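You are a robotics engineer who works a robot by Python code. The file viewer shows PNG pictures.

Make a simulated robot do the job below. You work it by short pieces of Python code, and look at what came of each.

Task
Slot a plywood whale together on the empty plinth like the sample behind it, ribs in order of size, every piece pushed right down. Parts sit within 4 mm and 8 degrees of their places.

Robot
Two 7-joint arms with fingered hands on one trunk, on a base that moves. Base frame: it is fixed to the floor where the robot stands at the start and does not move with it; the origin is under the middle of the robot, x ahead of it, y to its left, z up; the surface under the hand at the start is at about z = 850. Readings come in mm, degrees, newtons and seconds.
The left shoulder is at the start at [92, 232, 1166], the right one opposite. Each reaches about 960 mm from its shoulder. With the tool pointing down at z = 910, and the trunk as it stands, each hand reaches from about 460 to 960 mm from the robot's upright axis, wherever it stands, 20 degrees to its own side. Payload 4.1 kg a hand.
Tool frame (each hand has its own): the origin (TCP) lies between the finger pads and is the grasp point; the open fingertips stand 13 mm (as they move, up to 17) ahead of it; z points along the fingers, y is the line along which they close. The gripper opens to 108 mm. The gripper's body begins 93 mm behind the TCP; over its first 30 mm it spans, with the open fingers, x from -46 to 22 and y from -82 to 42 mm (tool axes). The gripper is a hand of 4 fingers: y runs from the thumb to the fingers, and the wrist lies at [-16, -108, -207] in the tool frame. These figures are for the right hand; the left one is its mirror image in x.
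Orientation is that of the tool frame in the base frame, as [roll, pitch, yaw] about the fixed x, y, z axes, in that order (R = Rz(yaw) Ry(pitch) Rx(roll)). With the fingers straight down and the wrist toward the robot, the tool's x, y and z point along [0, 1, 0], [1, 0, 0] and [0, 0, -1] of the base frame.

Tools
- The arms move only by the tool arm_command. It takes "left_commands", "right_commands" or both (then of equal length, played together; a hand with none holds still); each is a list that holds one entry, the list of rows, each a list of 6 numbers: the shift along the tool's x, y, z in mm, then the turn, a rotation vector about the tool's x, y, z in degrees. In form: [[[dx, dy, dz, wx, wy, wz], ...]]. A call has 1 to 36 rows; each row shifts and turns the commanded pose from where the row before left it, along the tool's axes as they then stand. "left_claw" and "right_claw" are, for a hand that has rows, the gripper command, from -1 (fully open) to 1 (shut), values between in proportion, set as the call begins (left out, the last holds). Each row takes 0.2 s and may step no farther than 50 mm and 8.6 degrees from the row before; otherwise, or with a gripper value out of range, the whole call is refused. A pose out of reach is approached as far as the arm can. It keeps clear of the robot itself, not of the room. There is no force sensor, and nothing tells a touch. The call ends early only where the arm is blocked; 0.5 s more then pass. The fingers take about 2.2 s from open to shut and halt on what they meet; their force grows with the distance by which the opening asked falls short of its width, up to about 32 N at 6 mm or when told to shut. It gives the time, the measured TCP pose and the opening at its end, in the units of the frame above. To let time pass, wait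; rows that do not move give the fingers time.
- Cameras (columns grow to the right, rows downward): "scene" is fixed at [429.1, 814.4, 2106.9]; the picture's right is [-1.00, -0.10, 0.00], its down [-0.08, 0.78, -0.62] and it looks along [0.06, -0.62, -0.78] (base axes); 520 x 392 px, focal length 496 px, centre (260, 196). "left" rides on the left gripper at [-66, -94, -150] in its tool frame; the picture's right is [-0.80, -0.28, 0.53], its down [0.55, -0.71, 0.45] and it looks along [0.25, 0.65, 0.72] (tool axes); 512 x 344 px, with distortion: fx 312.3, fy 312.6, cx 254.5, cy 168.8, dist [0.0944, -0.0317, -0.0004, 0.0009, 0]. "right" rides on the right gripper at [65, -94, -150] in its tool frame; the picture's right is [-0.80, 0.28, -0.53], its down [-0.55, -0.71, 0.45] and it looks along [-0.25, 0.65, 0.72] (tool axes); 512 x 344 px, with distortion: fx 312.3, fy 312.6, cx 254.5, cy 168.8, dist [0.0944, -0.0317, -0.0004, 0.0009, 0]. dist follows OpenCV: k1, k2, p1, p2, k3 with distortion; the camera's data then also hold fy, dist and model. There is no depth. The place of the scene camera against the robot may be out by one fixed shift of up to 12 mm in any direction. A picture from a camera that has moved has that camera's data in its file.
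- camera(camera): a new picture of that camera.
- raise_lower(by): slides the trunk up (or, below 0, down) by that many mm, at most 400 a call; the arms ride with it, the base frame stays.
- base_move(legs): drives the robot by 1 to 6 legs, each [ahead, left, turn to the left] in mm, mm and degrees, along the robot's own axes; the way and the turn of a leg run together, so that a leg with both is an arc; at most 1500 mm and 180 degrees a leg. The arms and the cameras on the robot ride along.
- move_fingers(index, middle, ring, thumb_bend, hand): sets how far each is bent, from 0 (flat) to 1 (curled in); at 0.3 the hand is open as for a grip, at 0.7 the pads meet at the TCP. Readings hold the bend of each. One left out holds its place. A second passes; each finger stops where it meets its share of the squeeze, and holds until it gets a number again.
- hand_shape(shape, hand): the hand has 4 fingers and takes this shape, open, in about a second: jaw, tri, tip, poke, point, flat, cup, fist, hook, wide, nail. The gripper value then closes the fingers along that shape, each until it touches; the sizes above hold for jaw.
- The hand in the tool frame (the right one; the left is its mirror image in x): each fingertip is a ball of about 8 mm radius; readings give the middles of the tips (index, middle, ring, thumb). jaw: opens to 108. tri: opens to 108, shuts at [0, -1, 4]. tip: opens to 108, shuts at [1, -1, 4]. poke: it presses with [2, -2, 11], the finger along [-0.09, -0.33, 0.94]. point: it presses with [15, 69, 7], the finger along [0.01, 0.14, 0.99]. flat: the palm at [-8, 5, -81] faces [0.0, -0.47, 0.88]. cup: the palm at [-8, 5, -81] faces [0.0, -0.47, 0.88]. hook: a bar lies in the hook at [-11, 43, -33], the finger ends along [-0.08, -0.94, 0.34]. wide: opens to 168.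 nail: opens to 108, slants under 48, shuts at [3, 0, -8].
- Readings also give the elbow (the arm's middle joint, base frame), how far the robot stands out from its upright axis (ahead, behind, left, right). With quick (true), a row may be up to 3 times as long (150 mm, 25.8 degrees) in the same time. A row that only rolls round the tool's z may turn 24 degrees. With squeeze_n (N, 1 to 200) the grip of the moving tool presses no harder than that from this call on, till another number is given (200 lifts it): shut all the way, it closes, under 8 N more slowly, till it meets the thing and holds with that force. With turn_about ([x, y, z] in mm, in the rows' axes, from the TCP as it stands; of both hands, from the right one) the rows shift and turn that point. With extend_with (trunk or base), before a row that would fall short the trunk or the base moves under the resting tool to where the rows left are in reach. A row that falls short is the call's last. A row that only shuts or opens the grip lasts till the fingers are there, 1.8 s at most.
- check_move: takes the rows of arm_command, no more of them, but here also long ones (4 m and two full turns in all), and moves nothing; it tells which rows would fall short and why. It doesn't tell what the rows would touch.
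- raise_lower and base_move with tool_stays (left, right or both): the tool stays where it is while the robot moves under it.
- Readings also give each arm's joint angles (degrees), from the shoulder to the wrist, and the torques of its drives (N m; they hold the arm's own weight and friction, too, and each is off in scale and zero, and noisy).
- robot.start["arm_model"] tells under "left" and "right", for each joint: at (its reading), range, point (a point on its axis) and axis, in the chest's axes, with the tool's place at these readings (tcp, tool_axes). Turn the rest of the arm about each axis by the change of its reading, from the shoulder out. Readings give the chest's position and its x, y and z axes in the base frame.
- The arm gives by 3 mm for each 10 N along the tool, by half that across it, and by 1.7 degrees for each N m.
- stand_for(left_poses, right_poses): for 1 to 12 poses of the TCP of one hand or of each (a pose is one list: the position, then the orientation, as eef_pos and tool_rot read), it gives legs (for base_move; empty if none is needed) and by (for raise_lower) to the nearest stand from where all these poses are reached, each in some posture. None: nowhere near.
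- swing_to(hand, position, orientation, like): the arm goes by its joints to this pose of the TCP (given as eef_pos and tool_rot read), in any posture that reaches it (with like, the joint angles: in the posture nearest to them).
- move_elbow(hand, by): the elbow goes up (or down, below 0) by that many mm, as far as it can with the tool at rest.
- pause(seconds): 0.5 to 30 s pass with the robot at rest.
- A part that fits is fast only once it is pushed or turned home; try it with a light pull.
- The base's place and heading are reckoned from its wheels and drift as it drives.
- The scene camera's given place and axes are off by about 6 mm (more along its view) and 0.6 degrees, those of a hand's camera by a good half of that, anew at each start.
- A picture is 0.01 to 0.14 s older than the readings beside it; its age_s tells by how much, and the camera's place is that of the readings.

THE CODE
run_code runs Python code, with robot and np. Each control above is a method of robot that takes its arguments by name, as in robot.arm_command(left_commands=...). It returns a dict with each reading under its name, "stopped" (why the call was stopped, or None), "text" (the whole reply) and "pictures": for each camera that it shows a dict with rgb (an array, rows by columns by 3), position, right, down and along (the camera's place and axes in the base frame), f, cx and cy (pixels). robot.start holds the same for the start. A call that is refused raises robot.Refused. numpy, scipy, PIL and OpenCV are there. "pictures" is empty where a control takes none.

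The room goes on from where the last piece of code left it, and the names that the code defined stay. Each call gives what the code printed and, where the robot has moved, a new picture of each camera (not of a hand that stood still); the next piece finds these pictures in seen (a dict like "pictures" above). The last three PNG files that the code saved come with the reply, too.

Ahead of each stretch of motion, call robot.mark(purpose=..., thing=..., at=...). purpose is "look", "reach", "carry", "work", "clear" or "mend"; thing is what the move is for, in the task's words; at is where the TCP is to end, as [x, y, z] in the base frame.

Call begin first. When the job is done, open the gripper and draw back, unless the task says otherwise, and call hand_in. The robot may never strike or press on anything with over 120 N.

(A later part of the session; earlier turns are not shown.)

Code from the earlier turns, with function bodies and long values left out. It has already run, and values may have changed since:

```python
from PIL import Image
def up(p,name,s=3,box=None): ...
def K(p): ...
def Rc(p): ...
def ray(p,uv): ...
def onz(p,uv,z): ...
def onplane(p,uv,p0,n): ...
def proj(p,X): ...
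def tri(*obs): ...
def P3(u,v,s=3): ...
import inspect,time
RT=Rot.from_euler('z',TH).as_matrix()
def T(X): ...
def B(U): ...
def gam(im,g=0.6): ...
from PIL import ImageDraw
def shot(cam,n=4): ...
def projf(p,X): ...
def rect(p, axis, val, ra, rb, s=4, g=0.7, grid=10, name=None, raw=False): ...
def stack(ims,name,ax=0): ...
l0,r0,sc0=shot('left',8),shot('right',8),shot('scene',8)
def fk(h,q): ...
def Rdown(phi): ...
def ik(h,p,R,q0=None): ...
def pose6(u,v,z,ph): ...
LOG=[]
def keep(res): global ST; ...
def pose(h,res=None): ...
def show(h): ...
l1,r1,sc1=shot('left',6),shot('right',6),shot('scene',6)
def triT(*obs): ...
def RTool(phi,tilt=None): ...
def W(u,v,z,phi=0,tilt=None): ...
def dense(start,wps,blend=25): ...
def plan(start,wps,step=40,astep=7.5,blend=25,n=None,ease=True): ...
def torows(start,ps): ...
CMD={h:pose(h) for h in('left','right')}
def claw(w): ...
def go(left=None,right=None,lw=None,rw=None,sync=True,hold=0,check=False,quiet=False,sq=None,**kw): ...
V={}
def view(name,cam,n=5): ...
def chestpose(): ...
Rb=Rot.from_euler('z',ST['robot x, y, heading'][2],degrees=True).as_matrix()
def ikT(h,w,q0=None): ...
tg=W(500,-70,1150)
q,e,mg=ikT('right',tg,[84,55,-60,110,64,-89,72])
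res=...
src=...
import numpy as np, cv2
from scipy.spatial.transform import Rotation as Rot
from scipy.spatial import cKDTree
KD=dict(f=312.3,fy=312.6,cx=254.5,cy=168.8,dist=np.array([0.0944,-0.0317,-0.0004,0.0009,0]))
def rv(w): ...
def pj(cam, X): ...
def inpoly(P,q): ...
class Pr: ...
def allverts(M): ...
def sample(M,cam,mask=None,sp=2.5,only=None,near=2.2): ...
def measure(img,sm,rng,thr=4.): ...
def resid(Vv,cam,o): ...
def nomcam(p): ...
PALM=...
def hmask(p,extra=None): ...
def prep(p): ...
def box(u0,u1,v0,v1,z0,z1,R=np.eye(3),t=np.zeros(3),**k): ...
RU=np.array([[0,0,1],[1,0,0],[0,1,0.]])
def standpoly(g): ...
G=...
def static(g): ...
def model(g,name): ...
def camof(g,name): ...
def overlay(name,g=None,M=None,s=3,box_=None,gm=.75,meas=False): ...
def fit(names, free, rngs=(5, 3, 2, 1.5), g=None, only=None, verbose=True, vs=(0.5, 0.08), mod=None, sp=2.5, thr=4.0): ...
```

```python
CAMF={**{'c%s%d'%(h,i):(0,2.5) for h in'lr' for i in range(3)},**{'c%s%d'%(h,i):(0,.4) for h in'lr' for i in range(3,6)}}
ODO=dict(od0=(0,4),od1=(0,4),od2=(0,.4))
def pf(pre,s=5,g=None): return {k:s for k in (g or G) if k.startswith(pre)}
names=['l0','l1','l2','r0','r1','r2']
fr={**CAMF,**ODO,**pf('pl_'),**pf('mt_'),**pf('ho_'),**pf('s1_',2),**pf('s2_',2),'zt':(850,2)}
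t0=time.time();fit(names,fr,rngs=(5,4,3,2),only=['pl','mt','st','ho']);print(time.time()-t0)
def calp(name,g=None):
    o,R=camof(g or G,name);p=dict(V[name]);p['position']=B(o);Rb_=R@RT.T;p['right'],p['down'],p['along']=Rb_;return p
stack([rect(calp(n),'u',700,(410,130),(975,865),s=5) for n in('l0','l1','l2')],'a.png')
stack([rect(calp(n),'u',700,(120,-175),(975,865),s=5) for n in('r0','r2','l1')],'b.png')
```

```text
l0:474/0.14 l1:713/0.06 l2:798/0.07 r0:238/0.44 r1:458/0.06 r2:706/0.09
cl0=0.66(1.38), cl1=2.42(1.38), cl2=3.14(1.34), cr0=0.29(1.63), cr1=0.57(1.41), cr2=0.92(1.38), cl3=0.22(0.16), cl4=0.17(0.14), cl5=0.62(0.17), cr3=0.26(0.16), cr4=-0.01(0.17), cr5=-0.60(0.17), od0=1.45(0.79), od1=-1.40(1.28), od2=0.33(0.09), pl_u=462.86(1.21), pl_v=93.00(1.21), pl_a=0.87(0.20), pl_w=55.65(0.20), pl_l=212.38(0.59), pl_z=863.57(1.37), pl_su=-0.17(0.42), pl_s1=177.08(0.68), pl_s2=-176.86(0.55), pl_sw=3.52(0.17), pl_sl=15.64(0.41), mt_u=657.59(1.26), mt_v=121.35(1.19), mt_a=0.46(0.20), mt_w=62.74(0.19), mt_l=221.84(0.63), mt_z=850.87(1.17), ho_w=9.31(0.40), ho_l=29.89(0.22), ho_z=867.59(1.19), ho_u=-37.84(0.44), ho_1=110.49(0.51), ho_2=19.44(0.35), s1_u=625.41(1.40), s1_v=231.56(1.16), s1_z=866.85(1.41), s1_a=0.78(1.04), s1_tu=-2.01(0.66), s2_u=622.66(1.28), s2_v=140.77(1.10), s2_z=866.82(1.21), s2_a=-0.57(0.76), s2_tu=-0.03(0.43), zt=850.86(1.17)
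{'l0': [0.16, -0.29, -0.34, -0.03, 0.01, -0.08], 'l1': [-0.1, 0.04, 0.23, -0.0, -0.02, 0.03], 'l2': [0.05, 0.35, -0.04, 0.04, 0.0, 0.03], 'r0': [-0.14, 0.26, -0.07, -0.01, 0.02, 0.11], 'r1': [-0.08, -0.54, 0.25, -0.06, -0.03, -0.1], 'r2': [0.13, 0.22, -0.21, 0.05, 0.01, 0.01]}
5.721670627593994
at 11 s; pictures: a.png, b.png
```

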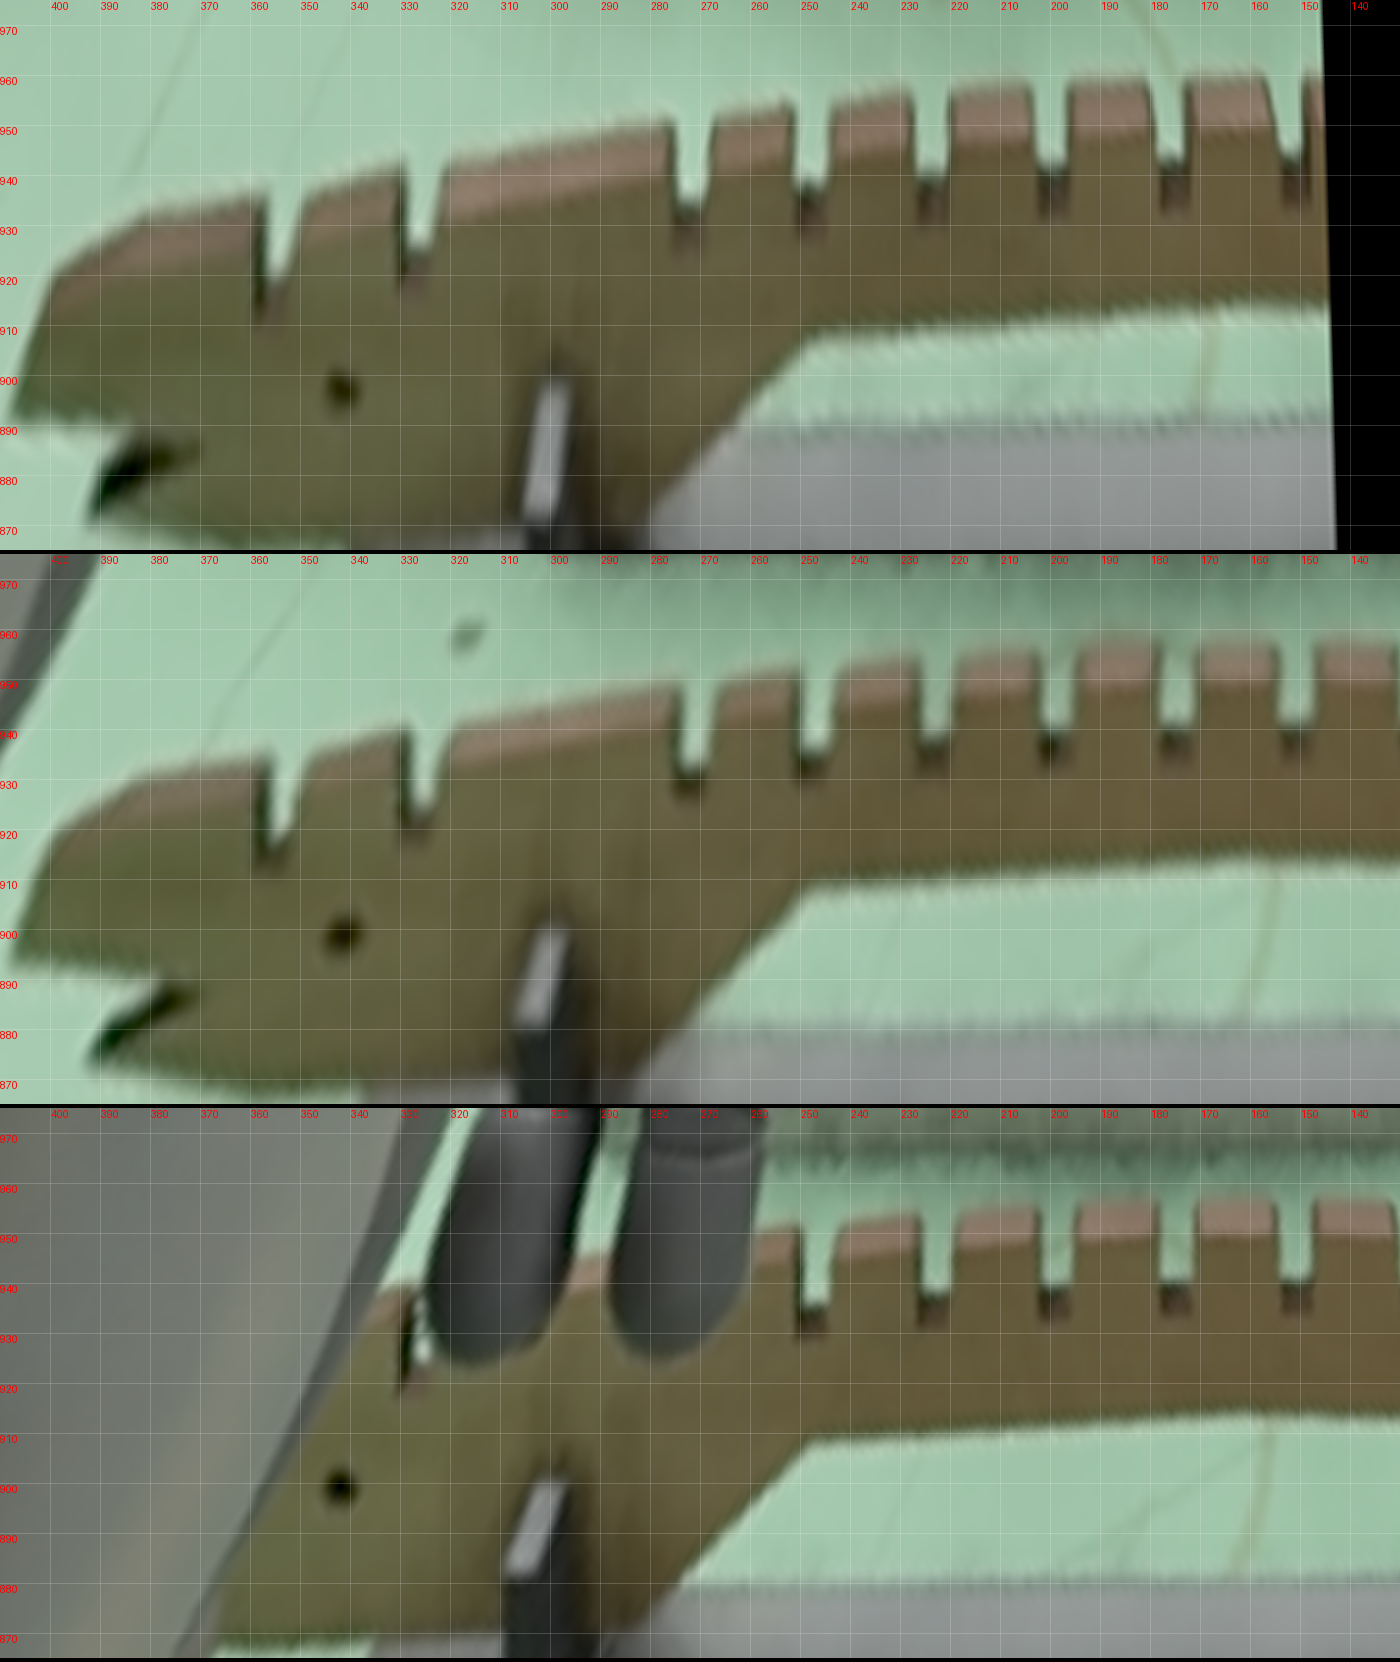

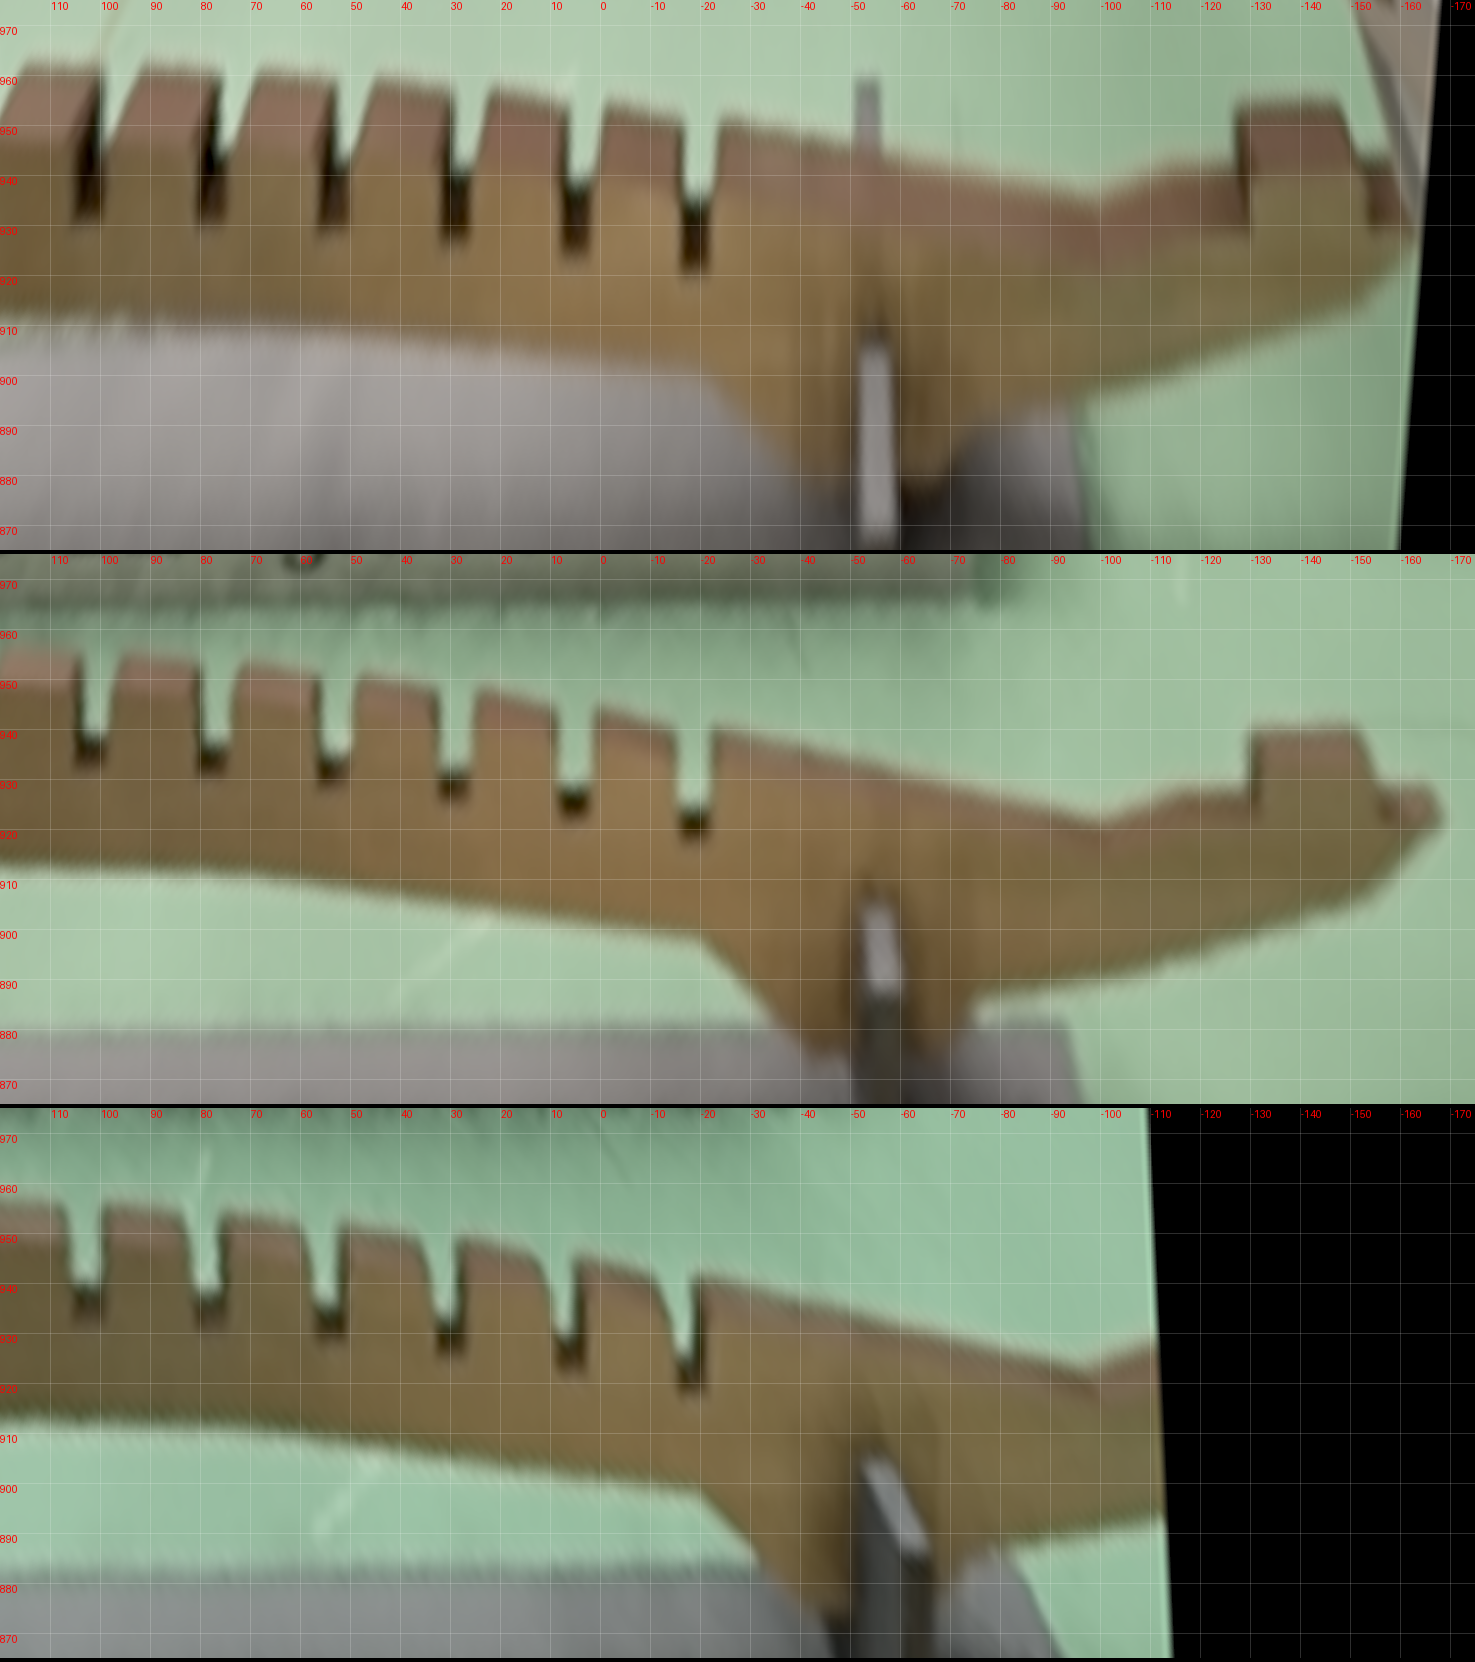

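```python
sv=[357,328.5,272.5,248.3,224,199.8,175.5,151.3,127,102.7,78.4,54.2,30,5.7,-18.5]
sz=[929,934.5,943,945.5,947.5,949,949.7,950,949.7,948.6,947,944.7,942,938.3,934.3]
G.update(sp_zz=872,sn_u=702,sn_v=123.2,sn_z=872,sn_a=.45,sn_tu=0,sn_tv=0,sh_w=3.3,sh_c=.8,sh_d=16,sh_a0=sv[0]-123.2,sh_a1=sv[1]-123.2,sh_a2=sv[2]-123.2,sh_p=24.25,sh_fk=177,sh_fd=14,fk_z=904,fk_w=17)
for i,z in enumerate(sz): G['sh_z%d'%i]=z-872
TAIL=[(-99,917),(-116,923),(-130,923),(-131,935),(-152,935),(-154,923),(-164,923),(-168,920),(-153,905),(-105,891),(-74,885),(-71,874)]
MID=[(-40,874),(-21,898),(70,910.5),(160,914),(248,909),(282,872)]
HEAD=[(320,872),(360,869),(393,875),(371,889),(407,896),(399,916),(381,925)]
for nm,L in(('T',TAIL),('M',MID),('H',HEAD)):
    for i,(a,b) in enumerate(L): G['sq_%s%da'%(nm,i)]=a-123.2;G['sq_%s%db'%(nm,i)]=b-872
def slota(g): return np.r_[g['sh_a0'],g['sh_a1'],g['sh_a2']-g['sh_p']*np.arange(13)]
def slotz(g): return np.array([g['sh_z%d'%i] for i in range(15)])
def spinepoly(g):
    A=slota(g);Z=slotz(g);sl=np.gradient(Z,A);P=[];w,c,d=g['sh_w'],g['sh_c'],g['sh_d']
    for a,z,s in zip(A,Z,sl): P+=[(a+w+c,z+s*(w+c)),(a+w,z-2.5),(a+w,z-d),(a-w,z-d),(a-w,z-2.5),(a-w-c,z-s*(w+c))]
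    pts=lambda nm,L:[(g['sq_%s%da'%(nm,i)],g['sq_%s%db'%(nm,i)]) for i in range(len(L))]
    nt=lambda a,z:[(a-w-c,z),(a-w,z+2.5),(a-w,g['sh_fd']),(a+w,g['sh_fd']),(a+w,z+2.5),(a+w+c,z)]
    return P+pts('T',TAIL)+nt(-g['sh_fk'],g['sq_M0b'])+pts('M',MID)+nt(g['sh_fk'],g['sq_M5b'])+pts('H',HEAD)
G.update(fl_u=625,fl_v=-25.5,fl_z=881,fl_a=5,fl_tu=0,fl_tv=0,fs_n=24,fs_ta=42,fs_tb=66,fs_ma=-7,fs_mb=45,fs_fa=-27,fs_fb=12,fs_sl=11.7,fs_sw=3.2)
def flukes(g,R,t,M,nm='fl'):
    P=[(g['fs_n'],0),(g['fs_ta'],g['fs_tb']),(g['fs_ma'],g['fs_mb']),(g['fs_fa'],g['fs_fb']),(g['fs_fa'],-g['fs_fb']),(g['fs_ma'],-g['fs_mb']),(g['fs_ta'],-g['fs_tb'])]
    M[nm]=Pr(P,g['th'],R,t);M[nm+'slot']=box(-g['fs_sl'],g['fs_sl'],-g['fs_sw'],g['fs_sw'],g['th']/2-1,g['th']/2+.05,R,t,hole=True,sides='t')
def PoseOf(g,s): return rv([g.get(s+'_tv',0),g.get(s+'_tu',0),0])@rv([0,0,g[s+'_a']]),np.array([g[s+'_u'],g[s+'_v'],g[s+'_z']])
def model(g,name):
    M=static(g)
    for k in'12':
        R,t=PoseOf(g,'s'+k);M['st'+k]=Pr(standpoly(g),g['th'],R@RU,t)
    R,t=PoseOf(g,'sn');M['sn']=Pr(spinepoly(g),g['th'],R@RU,t)
    for s in(1,-1): M['fk%d'%s]=box(-g['fk_w'],g['fk_w'],s*g['sh_fk']-3,s*g['sh_fk']+3,-20,g['fk_z']-872,R,t,use=False)
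    R,t=PoseOf(g,'fl');flukes(g,R,t,M)
    return M
rect(calp('r2'),'z',884,(60,-110),(700,580),s=6,name='a.png')
overlay('r2',s=4,box_=(0,0,280,280)).save('b.png')
overlay('l1',s=4,box_=(230,20,512,290)).save('c.png')
```

```text
at 11 s; pictures: a.png, b.png, c.png
```

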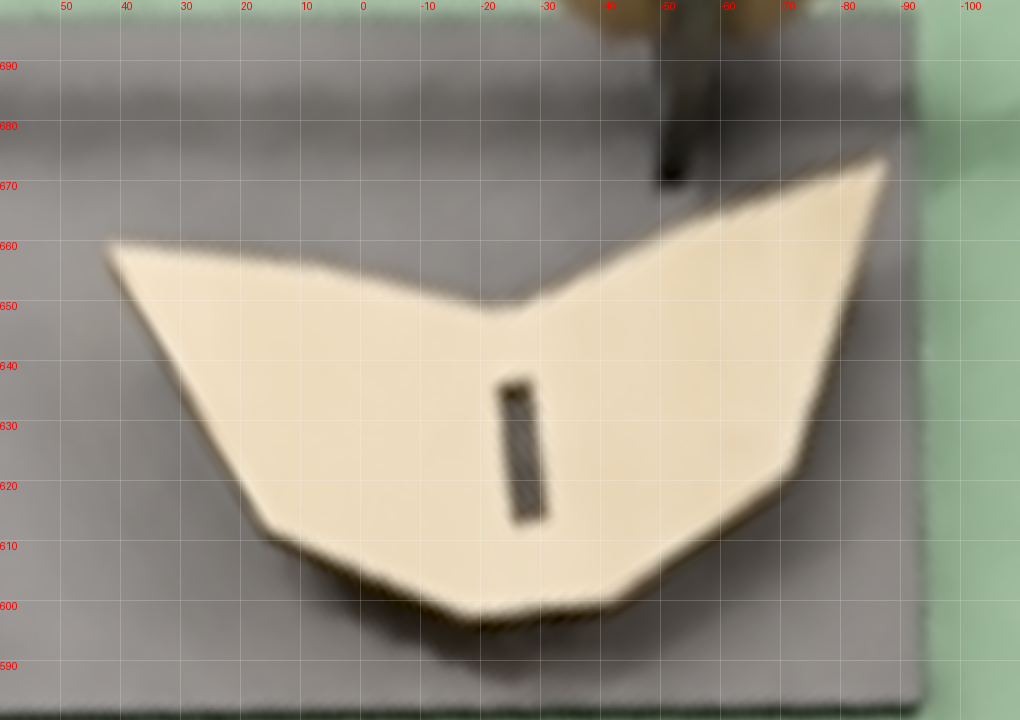

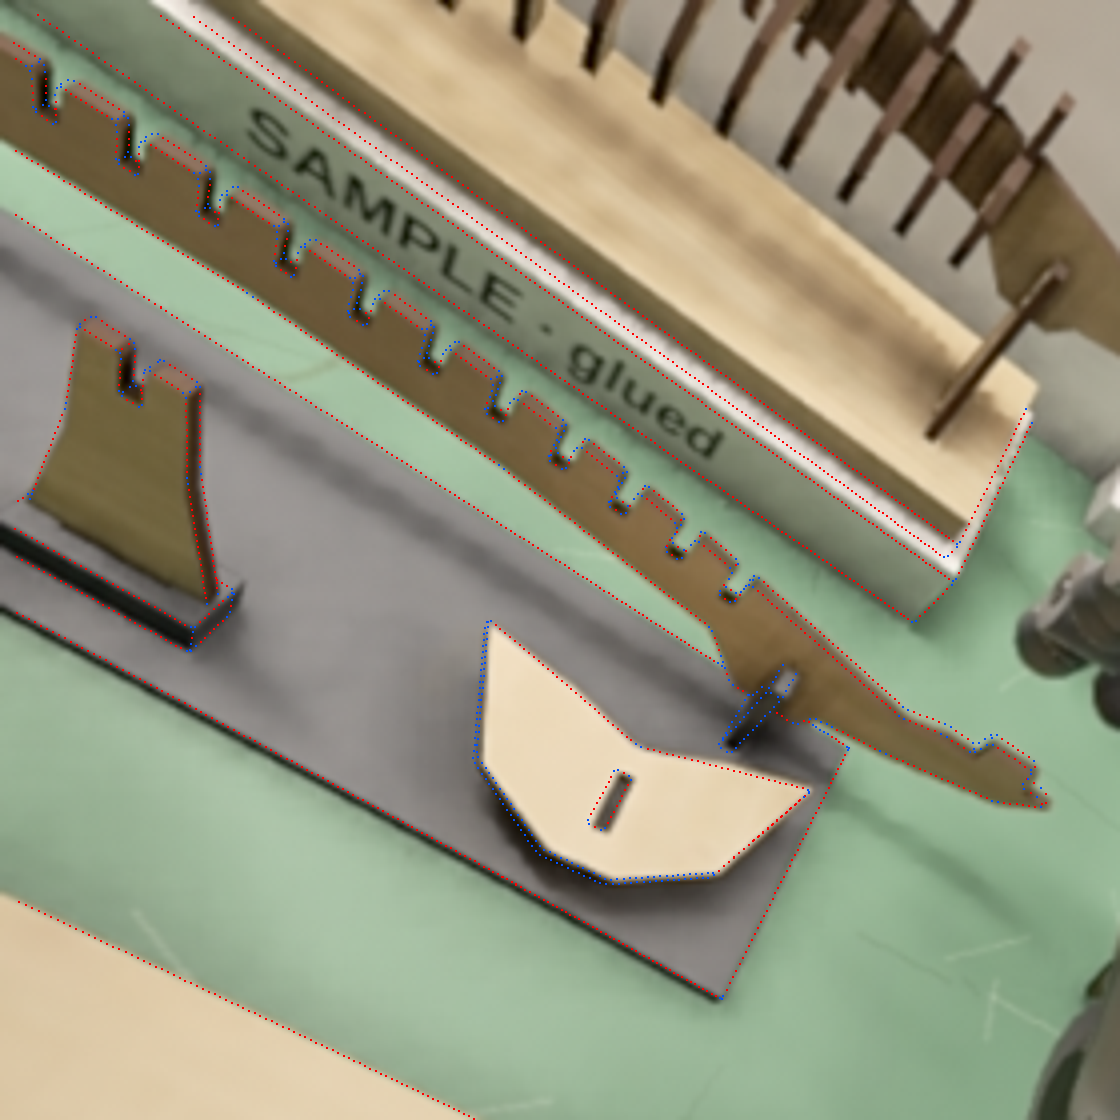

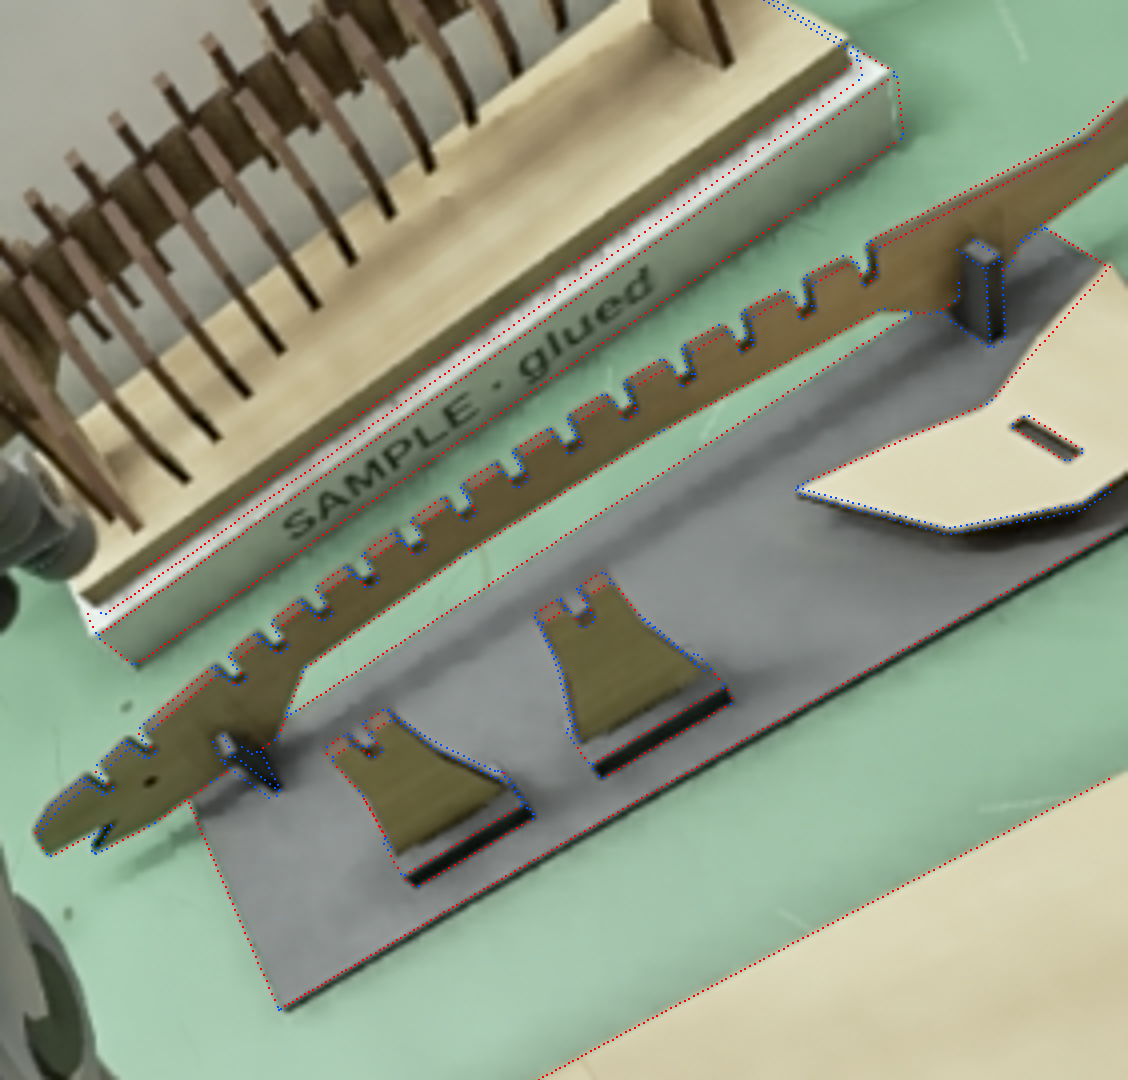

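```python
G.update(fs_ka=34,fs_kb=30,fl_v=-26.5,fl_u=624.5,fl_a=6.3,fl_z=881.5,mt_z=854.5,mt_w=62,mt_u=656.5,ri_z=890,sp_z=903,ri_du=-3.,ri_sw=56,ri_sl=212,ri_dv=0)
def flukes(g,R,t,M,nm='fl'):
    H=[(g['fs_ka'],g['fs_kb']),(g['fs_ta'],g['fs_tb']),(g['fs_ma'],g['fs_mb']),(g['fs_fa'],g['fs_fb'])]
    P=[(g['fs_n'],0)]+H+[(a,-b) for a,b in H[::-1]]
    M[nm]=Pr(P,g['th'],R,t);M[nm+'slot']=box(-g['fs_sl'],g['fs_sl'],-g['fs_sw'],g['fs_sw'],g['th']/2-1,g['th']/2+.05,R,t,hole=True,sides='t')
def static(g):
    M={}
    R=rv([0,0,g['pl_a']]);t=[g['pl_u'],g['pl_v'],0]
    M['pl']=box(-g['pl_w'],g['pl_w'],-g['pl_l'],g['pl_l'],g['zt'],g['pl_z'],R,t,sides='t')
    for k in'12': M['plslot'+k]=box(g['pl_su']-g['pl_sl'],g['pl_su']+g['pl_sl'],g['pl_s'+k]-g['pl_sw'],g['pl_s'+k]+g['pl_sw'],g['pl_z']-1,g['pl_z']+.05,R,t,hole=True,sides='t')
    R=rv([0,0,g['mt_a']]);t=[g['mt_u'],g['mt_v'],0]
    M['mt']=box(-g['mt_w'],g['mt_w'],-g['mt_l'],g['mt_l'],g['zt'],g['zt']+4,R,t)
    for k in'12': M['ho'+k]=box(g['ho_u']-g['ho_w'],g['ho_u']+g['ho_w'],g['ho_'+k]-g['ho_l'],g['ho_'+k]+g['ho_l'],g['zt']+4,g['ho_z'],R,t)
    R=rv([0,0,g['ri_a']]);t=[g['ri_u'],g['ri_v'],0]
    M['ri']=box(-g['ri_w'],g['ri_w'],-g['ri_l'],g['ri_l'],g['zt'],g['ri_z'],R,t,skip=(1,),sides='t')
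    M['risp']=box(g['ri_du']-g['ri_sw'],g['ri_du']+g['ri_sw'],g['ri_dv']-g['ri_sl'],g['ri_dv']+g['ri_sl'],g['ri_z'],g['sp_z'],R,t,skip=(1,))
    return M
G.update(ri_z=895,sp_z=907,ri_du=0,ho_u=-33.5,ho_w=11)
robot.mark(purpose='reach',thing='head stand',at=B([624,231.5,944]).tolist())
go(left=[W(624,231.5,1030),W(624,231.5,992)],blend=40)
prep(view('l3','left'))
names=['l0','l1','l2','l3','r0','r1','r2']
def P(*keys,s=3): return {k:s for k in G if any(k.startswith(a) for a in keys)}
fr={**CAMF,**ODO,**P('pl_','mt_u','mt_v','mt_a','mt_w','mt_l','ho_','ri_','sp_z','fl_u','fl_v','fl_z','fl_a','fs_'),**P('s1_','s2_','sn_u','sn_a','sn_tu','sh_a','sh_z','sq_',s=1.5),'sh_p':.3,'sh_w':.5,'sh_d':1,'th':1,'zt':(850,2),**P('st_w','st_h','st_s','st_d',s=1.5)}
t0=time.time();fit(names,fr,rngs=(3,2,1.5,1.2));print(time.time()-t0)
overlay('l3',s=4,box_=(150,60,512,344)).save('a.png')
```

```text
left T [622.75, 229.54, 993.4] phi -0.20 zaxis [0.0017, -0.0, -1.0] w 42.2 q [76.8, 46.6, -64.8, 97.7, 53.7, -78.9, 67.9] stop None
l0:740/0.15 l1:1065/0.09 l2:1137/0.11 l3:1231/0.15 r0:913/0.18 r1:806/0.12 r2:1140/0.12
cl0=0.95(0.87), cl1=2.93(0.92), cl2=4.92(0.78), cr0=-1.40(1.20), cr1=-1.52(1.06), cr2=1.07(0.96), cl3=0.25(0.12), cl4=0.20(0.10), cl5=0.62(0.13), cr3=0.14(0.13), cr4=0.02(0.13), cr5=-0.56(0.14), od0=0.15(0.66), od1=0.90(1.17), od2=0.04(0.08), pl_u=463.09(0.78), pl_v=93.82(0.72), pl_a=0.78(0.16), pl_w=55.27(0.18), pl_l=210.84(0.38), pl_z=865.96(1.03), pl_su=-0.21(0.40), pl_s1=175.65(0.58), pl_s2=-175.53(0.38), pl_sw=3.50(0.18), pl_sl=15.55(0.38), mt_u=656.32(0.79), mt_v=121.88(0.44), mt_a=0.40(0.17), mt_w=62.51(0.21), mt_l=219.83(0.35), ri_u=867.63(1.97), ri_v=123.10(0.73), ri_a=0.39(0.18), ri_w=66.55(1.93), ri_l=219.64(0.49), ri_z=895.20(0.61), sp_z=906.52(0.62), ho_w=11.59(0.18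), ho_l=29.62(0.13), ho_z=869.90(0.64), ho_u=-35.13(0.26), ho_1=109.27(0.32), ho_2=19.16(0.28), sp_zz=872.00(3.00), fl_u=627.12(0.93), fl_v=-25.97(0.47), fl_z=876.55(0.49), fl_a=6.10(0.21), fs_n=23.37(0.49), fs_ta=42.42(0.47), fs_tb=66.27(0.31), fs_ma=-7.02(1.00), fs_mb=44.57(0.56), fs_fa=-29.63(2.10), fs_fb=14.07(2.48), fs_sl=12.01(0.37), fs_sw=3.06(0.16), fs_ka=34.30(0.72), fs_kb=30.10(2.10), ri_du=1.19(2.33), ri_sw=54.81(2.33), ri_sl=214.12(0.52), ri_dv=-2.03(0.49), s1_u=625.25(0.98), s1_v=231.34(0.51), s1_z=866.96(1.04), s1_a=0.83(0.67), s1_tu=-2.55(0.47), s2_u=621.39(0.80), s2_v=140.83(0.44), s2_z=867.12(0.94), s2_a=0.03(0.46), s2_tu=0.18(0.33), sn_u=702.06(0.78), sn_a=0.20(0.17), sn_tu=-0.11(0.28), sh_a0=234.01(1.18), sh_a1=205.21(1.24), sh_a2=147.74(0.52), sh_z0=57.06(0.99), sh_z1=62.23(0.78), sh_z2=71.59(0.70), sh_z3=74.16(0.60), sh_z4=76.40(0.44), sh_z5=77.89(0.41), sh_z6=78.75(0.40), sh_z7=78.92(0.39), sh_z8=78.39(0.38), sh_z9=77.25(0.38), sh_z10=75.46(0.36), sh_z11=73.08(0.37), sh_z12=69.97(0.39), sh_z13=66.20(0.46), sh_z14=62.66(0.42), sq_T0a=-222.40(1.28), sq_T0b=42.84(0.60), sq_T1a=-239.60(1.46), sq_T1b=49.53(1.06), sq_T2a=-253.59(0.84), sq_T2b=50.37(1.10), sq_T3a=-254.23(0.83), sq_T3b=61.88(1.00), sq_T4a=-276.20(0.87), sq_T4b=62.17(1.00), sq_T5a=-277.46(1.09), sq_T5b=50.64(1.35), sq_T6a=-287.14(1.47), sq_T6b=50.62(1.28), sq_T7a=-291.19(1.01), sq_T7b=48.32(1.17), sq_T8a=-275.91(1.31), sq_T8b=33.40(0.93), sq_T9a=-228.32(1.45), sq_T9b=18.61(0.80), sq_T10a=-196.82(1.33), sq_T10b=13.06(1.02), sq_T11a=-193.85(1.39), sq_T11b=2.24(1.30), sq_M0a=-163.64(1.13), sq_M0b=2.52(0.92), sq_M1a=-143.29(1.09), sq_M1b=25.46(0.51), sq_M2a=-53.06(1.37), sq_M2b=39.16(0.36), sq_M3a=36.97(1.42), sq_M3b=42.87(0.36), sq_M4a=124.22(0.91), sq_M4b=37.31(0.50), sq_M5a=159.11(0.98), sq_M5b=0.52(0.84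), sq_H0a=196.75(1.50), sq_H0b=-0.73(0.96), sq_H1a=236.72(1.48), sq_H1b=-3.49(1.02), sq_H2a=269.52(1.38), sq_H2b=3.08(1.38), sq_H3a=247.79(1.50), sq_H3b=17.06(1.46), sq_H4a=283.58(1.12), sq_H4b=24.18(1.22), sq_H5a=276.26(1.05), sq_H5b=44.05(1.34), sq_H6a=257.84(1.46), sq_H6b=53.15(1.12), sh_p=24.05(0.04), sh_w=3.18(0.06), sh_d=15.99(0.17), th=5.73(0.07), zt=849.00(0.61), st_wb=28.37(0.34), st_wm=16.39(0.22), st_hm=60.70(1.27), st_wt=14.07(0.13), st_h=101.63(0.91), st_s=3.20(0.11), st_d=16.94(0.44)
{'l0': [0.02, -0.27, -0.11, -0.06, 0.0, -0.01], 'l1': [0.12, 0.02, 0.18, 0.01, -0.02, 0.0], 'l2': [-0.32, 0.17, 0.72, -0.0, -0.01, -0.02], 'l3': [0.31, 0.15, -1.01, 0.06, 0.0, -0.01], 'r0': [-0.01, 0.28, 0.09, 0.04, 0.0, -0.01], 'r1': [-0.08, -0.19, 0.34, -0.03, -0.02, 0.0], 'r2': [0.05, -0.01, -0.46, -0.02, 0.03, 0.02]}
40.567023515701294
at 13 s; pictures: scene, left, a.png
```

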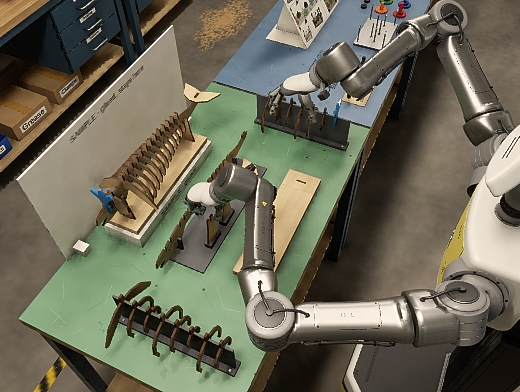

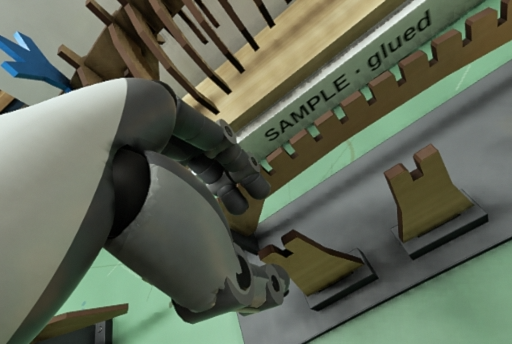

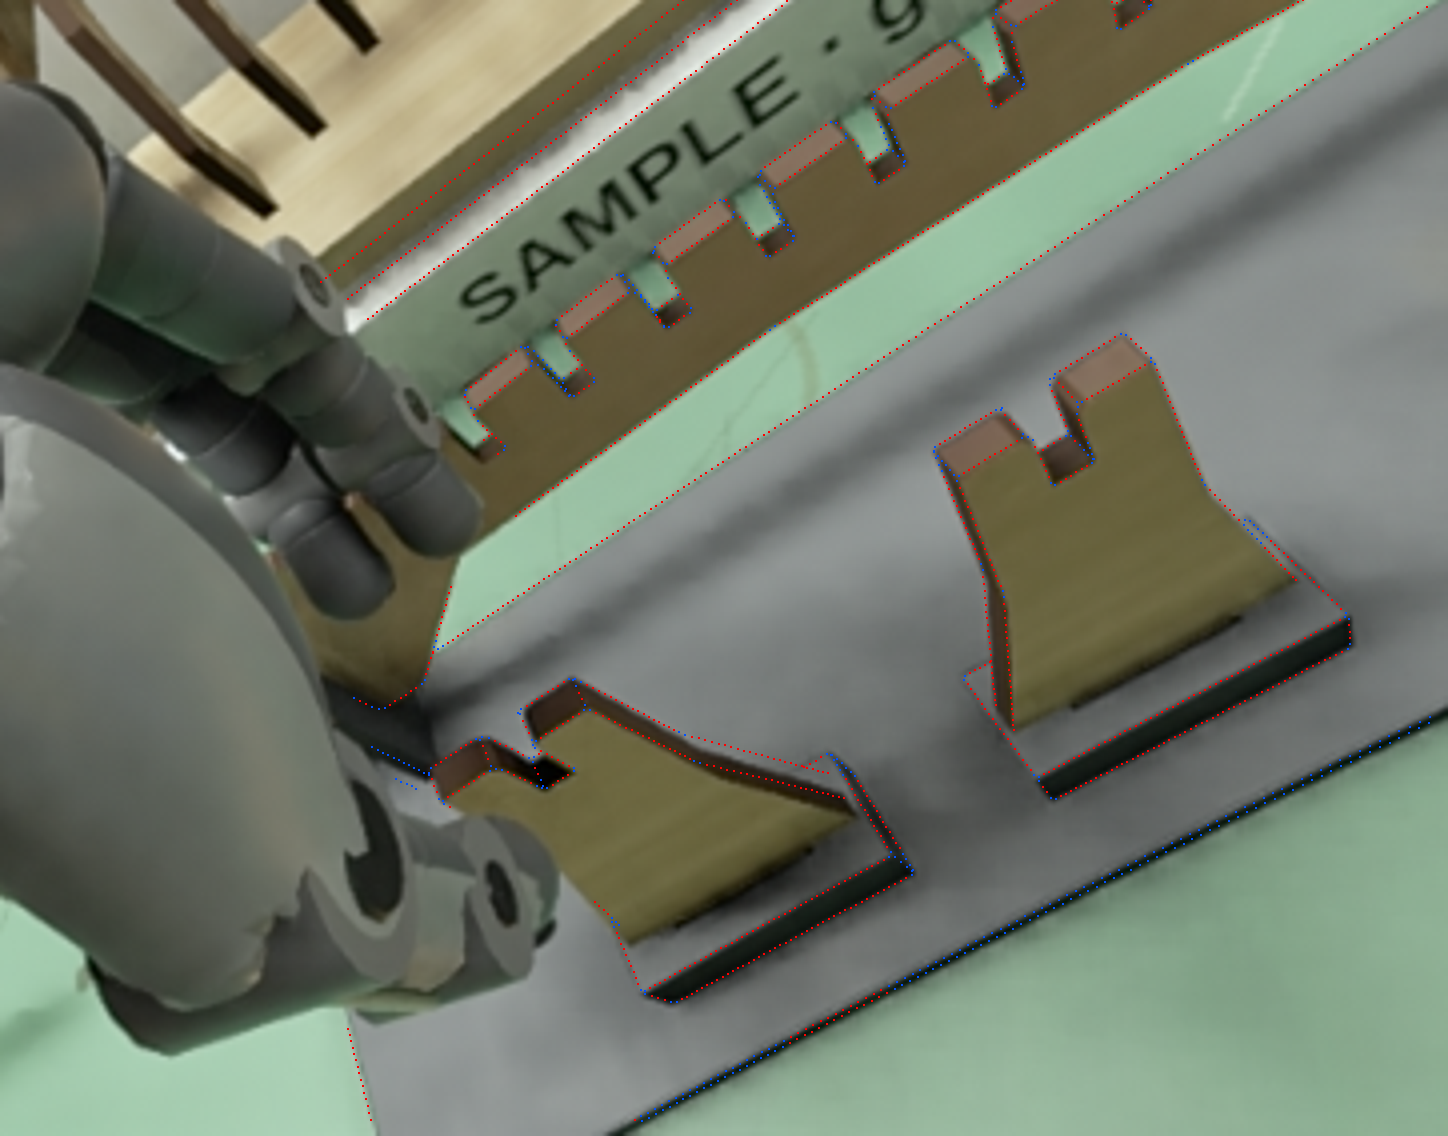

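```python
for nm,p in V.items():
    t,R=p['tool'];print(nm,np.round(R.T@(p['position']-t),2).tolist(),np.round(Rc(p)@R,4)[2].tolist(),p['st']['robot x, y, heading'],p['st']['chest position'])
G.update(s1_u=621.4,s1_tu=0,s1_a=.3,s1_z=870,s2_z=870,st_h=99,st_hm=58)
fr={**CAMF,**ODO,**P('pl_u','pl_v','pl_a','pl_z','mt_u','mt_v','mt_a','ho_','ri_u','ri_v','ri_z','sp_z','fl_u','fl_v','fl_z'),**P('s1_','s2_','sn_u','sn_a','sn_v','sn_z',s=1.5),'s1_tu':(0,.4),'s2_tu':(0,.4),'th':1,'zt':(850,2),**P('st_w','st_h','st_s','st_d',s=1.5)}
G['s1_tv']=0;G['s2_tv']=0
fit(names,fr,rngs=(2,1.5,1.2))
def tipsov(name,s=6,box_=(190,140,320,330)):
    I=overlay(name,s=s,box_=box_);d=ImageDraw.Draw(I);p=V[name];t,R=p['tool'];o,Rr=camof(G,name)
    dv=[G.get(name+'_%d'%i,0) for i in range(3)]
    for tip in p['st'][p['cam']+'_fingertips']:
        X=T(R@np.array(tip)+t)+dv;w=X-o;w/=np.linalg.norm(w);a=np.cross(w,[0,0,1]);a/=np.linalg.norm(a);b=np.cross(w,a)
        an=np.linspace(0,2*np.pi,40);uv=pj((o,Rr),X+8*(np.outer(np.cos(an),a)+np.outer(np.sin(an),b)))
        d.line([tuple(q) for q in (uv-box_[:2]+.5)*s-.5],fill=(255,255,0))
    return I
stack([tipsov('l2'),tipsov('l3')],'a.png',1)
```

```text
l1 [-64.2, -93.75, -150.99] [0.2481, 0.6494, 0.7189] [-89.4, 142.5, -20.0] [-88.1, 140.6, 1143.2]
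r1 [64.51, -94.06, -148.56] [-0.2474, 0.651, 0.7176] [-89.4, 142.5, -20.0] [-88.1, 140.6, 1143.2]
l0 [-64.0, -93.16, -150.34] [0.2502, 0.649, 0.7185] [-2.2, 2.1, 0.1] [4.3, -1.1, 1142.1]
r0 [64.3, -93.67, -148.42] [-0.2485, 0.6509, 0.7173] [-2.2, 2.1, 0.1] [4.3, -1.1, 1142.1]
l2 [-64.67, -93.31, -148.85] [0.2479, 0.6486, 0.7196] [-89.3, 142.5, -20.0] [-87.6, 139.9, 1144.4]
r2 [64.48, -92.94, -150.58] [-0.2505, 0.647, 0.7203] [-89.3, 142.5, -20.0] [-88.4, 140.2, 1142.3]
l3 [-63.58, -93.77, -150.86] [0.2474, 0.6485, 0.7199] [-89.3, 142.5, -20.0] [-88.2, 140.1, 1142.3]
l0:746/0.15 l1:1073/0.09 l2:1137/0.11 l3:1267/0.13 r0:913/0.18 r1:796/0.11 r2:1142/0.13
cl0=0.55(0.86), cl1=2.46(0.87), cl2=4.10(0.80), cr0=-0.83(1.01), cr1=-1.80(0.97), cr2=0.27(0.89), cl3=0.27(0.08), cl4=0.22(0.08), cl5=0.62(0.05), cr3=0.13(0.09), cr4=0.05(0.11), cr5=-0.56(0.06), od0=0.02(0.62), od1=0.84(1.06), od2=0.04(0.07), pl_u=462.94(0.73), pl_v=93.52(0.71), pl_a=0.78(0.06), pl_z=867.14(0.95), mt_u=656.26(0.74), mt_v=121.69(0.73), mt_a=0.40(0.05), ri_u=867.70(0.80), ri_v=122.76(0.80), ri_z=896.04(0.85), sp_z=907.55(0.85), ho_w=11.61(0.15), ho_l=29.80(0.12), ho_z=871.04(0.80), ho_u=-35.17(0.22), ho_1=109.30(0.28), ho_2=18.86(0.24), sp_zz=872.00(3.00), fl_u=627.11(0.74), fl_v=-26.31(0.71), fl_z=877.36(0.79), s1_u=620.83(0.79), s1_v=230.96(0.72), s1_z=869.57(1.00), s1_a=0.31(0.55), s1_tu=-0.01(0.23), s2_u=621.36(0.75), s2_v=140.58(0.70), s2_z=869.70(0.95), s2_a=0.17(0.41), s2_tu=0.17(0.24), sn_u=701.98(0.71), sn_v=122.89(0.70), sn_z=872.99(0.74), sn_a=0.20(0.04), th=5.74(0.07), zt=849.96(0.76), st_wb=28.15(0.30), st_wm=16.67(0.19), st_hm=56.43(1.19), st_wt=14.09(0.12), st_h=99.89(0.93), st_s=3.19(0.10), st_d=16.44(0.39)
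{'l0': [0.0, -0.27, -0.07, -0.06, -0.0, -0.01], 'l1': [0.12, 0.03, 0.2, 0.01, -0.02, 0.01], 'l2': [-0.36, 0.18, 0.74, -0.01, -0.01, -0.01], 'l3': [0.37, 0.12, -1.05, 0.05, 0.01, -0.02], 'r0': [-0.0, 0.28, 0.13, 0.03, 0.0, -0.01], 'r1': [-0.09, -0.19, 0.33, -0.03, -0.01, 0.01], 'r2': [0.04, -0.02, -0.46, -0.02, 0.03, 0.02]}
at 13 s; pictures: a.png
```

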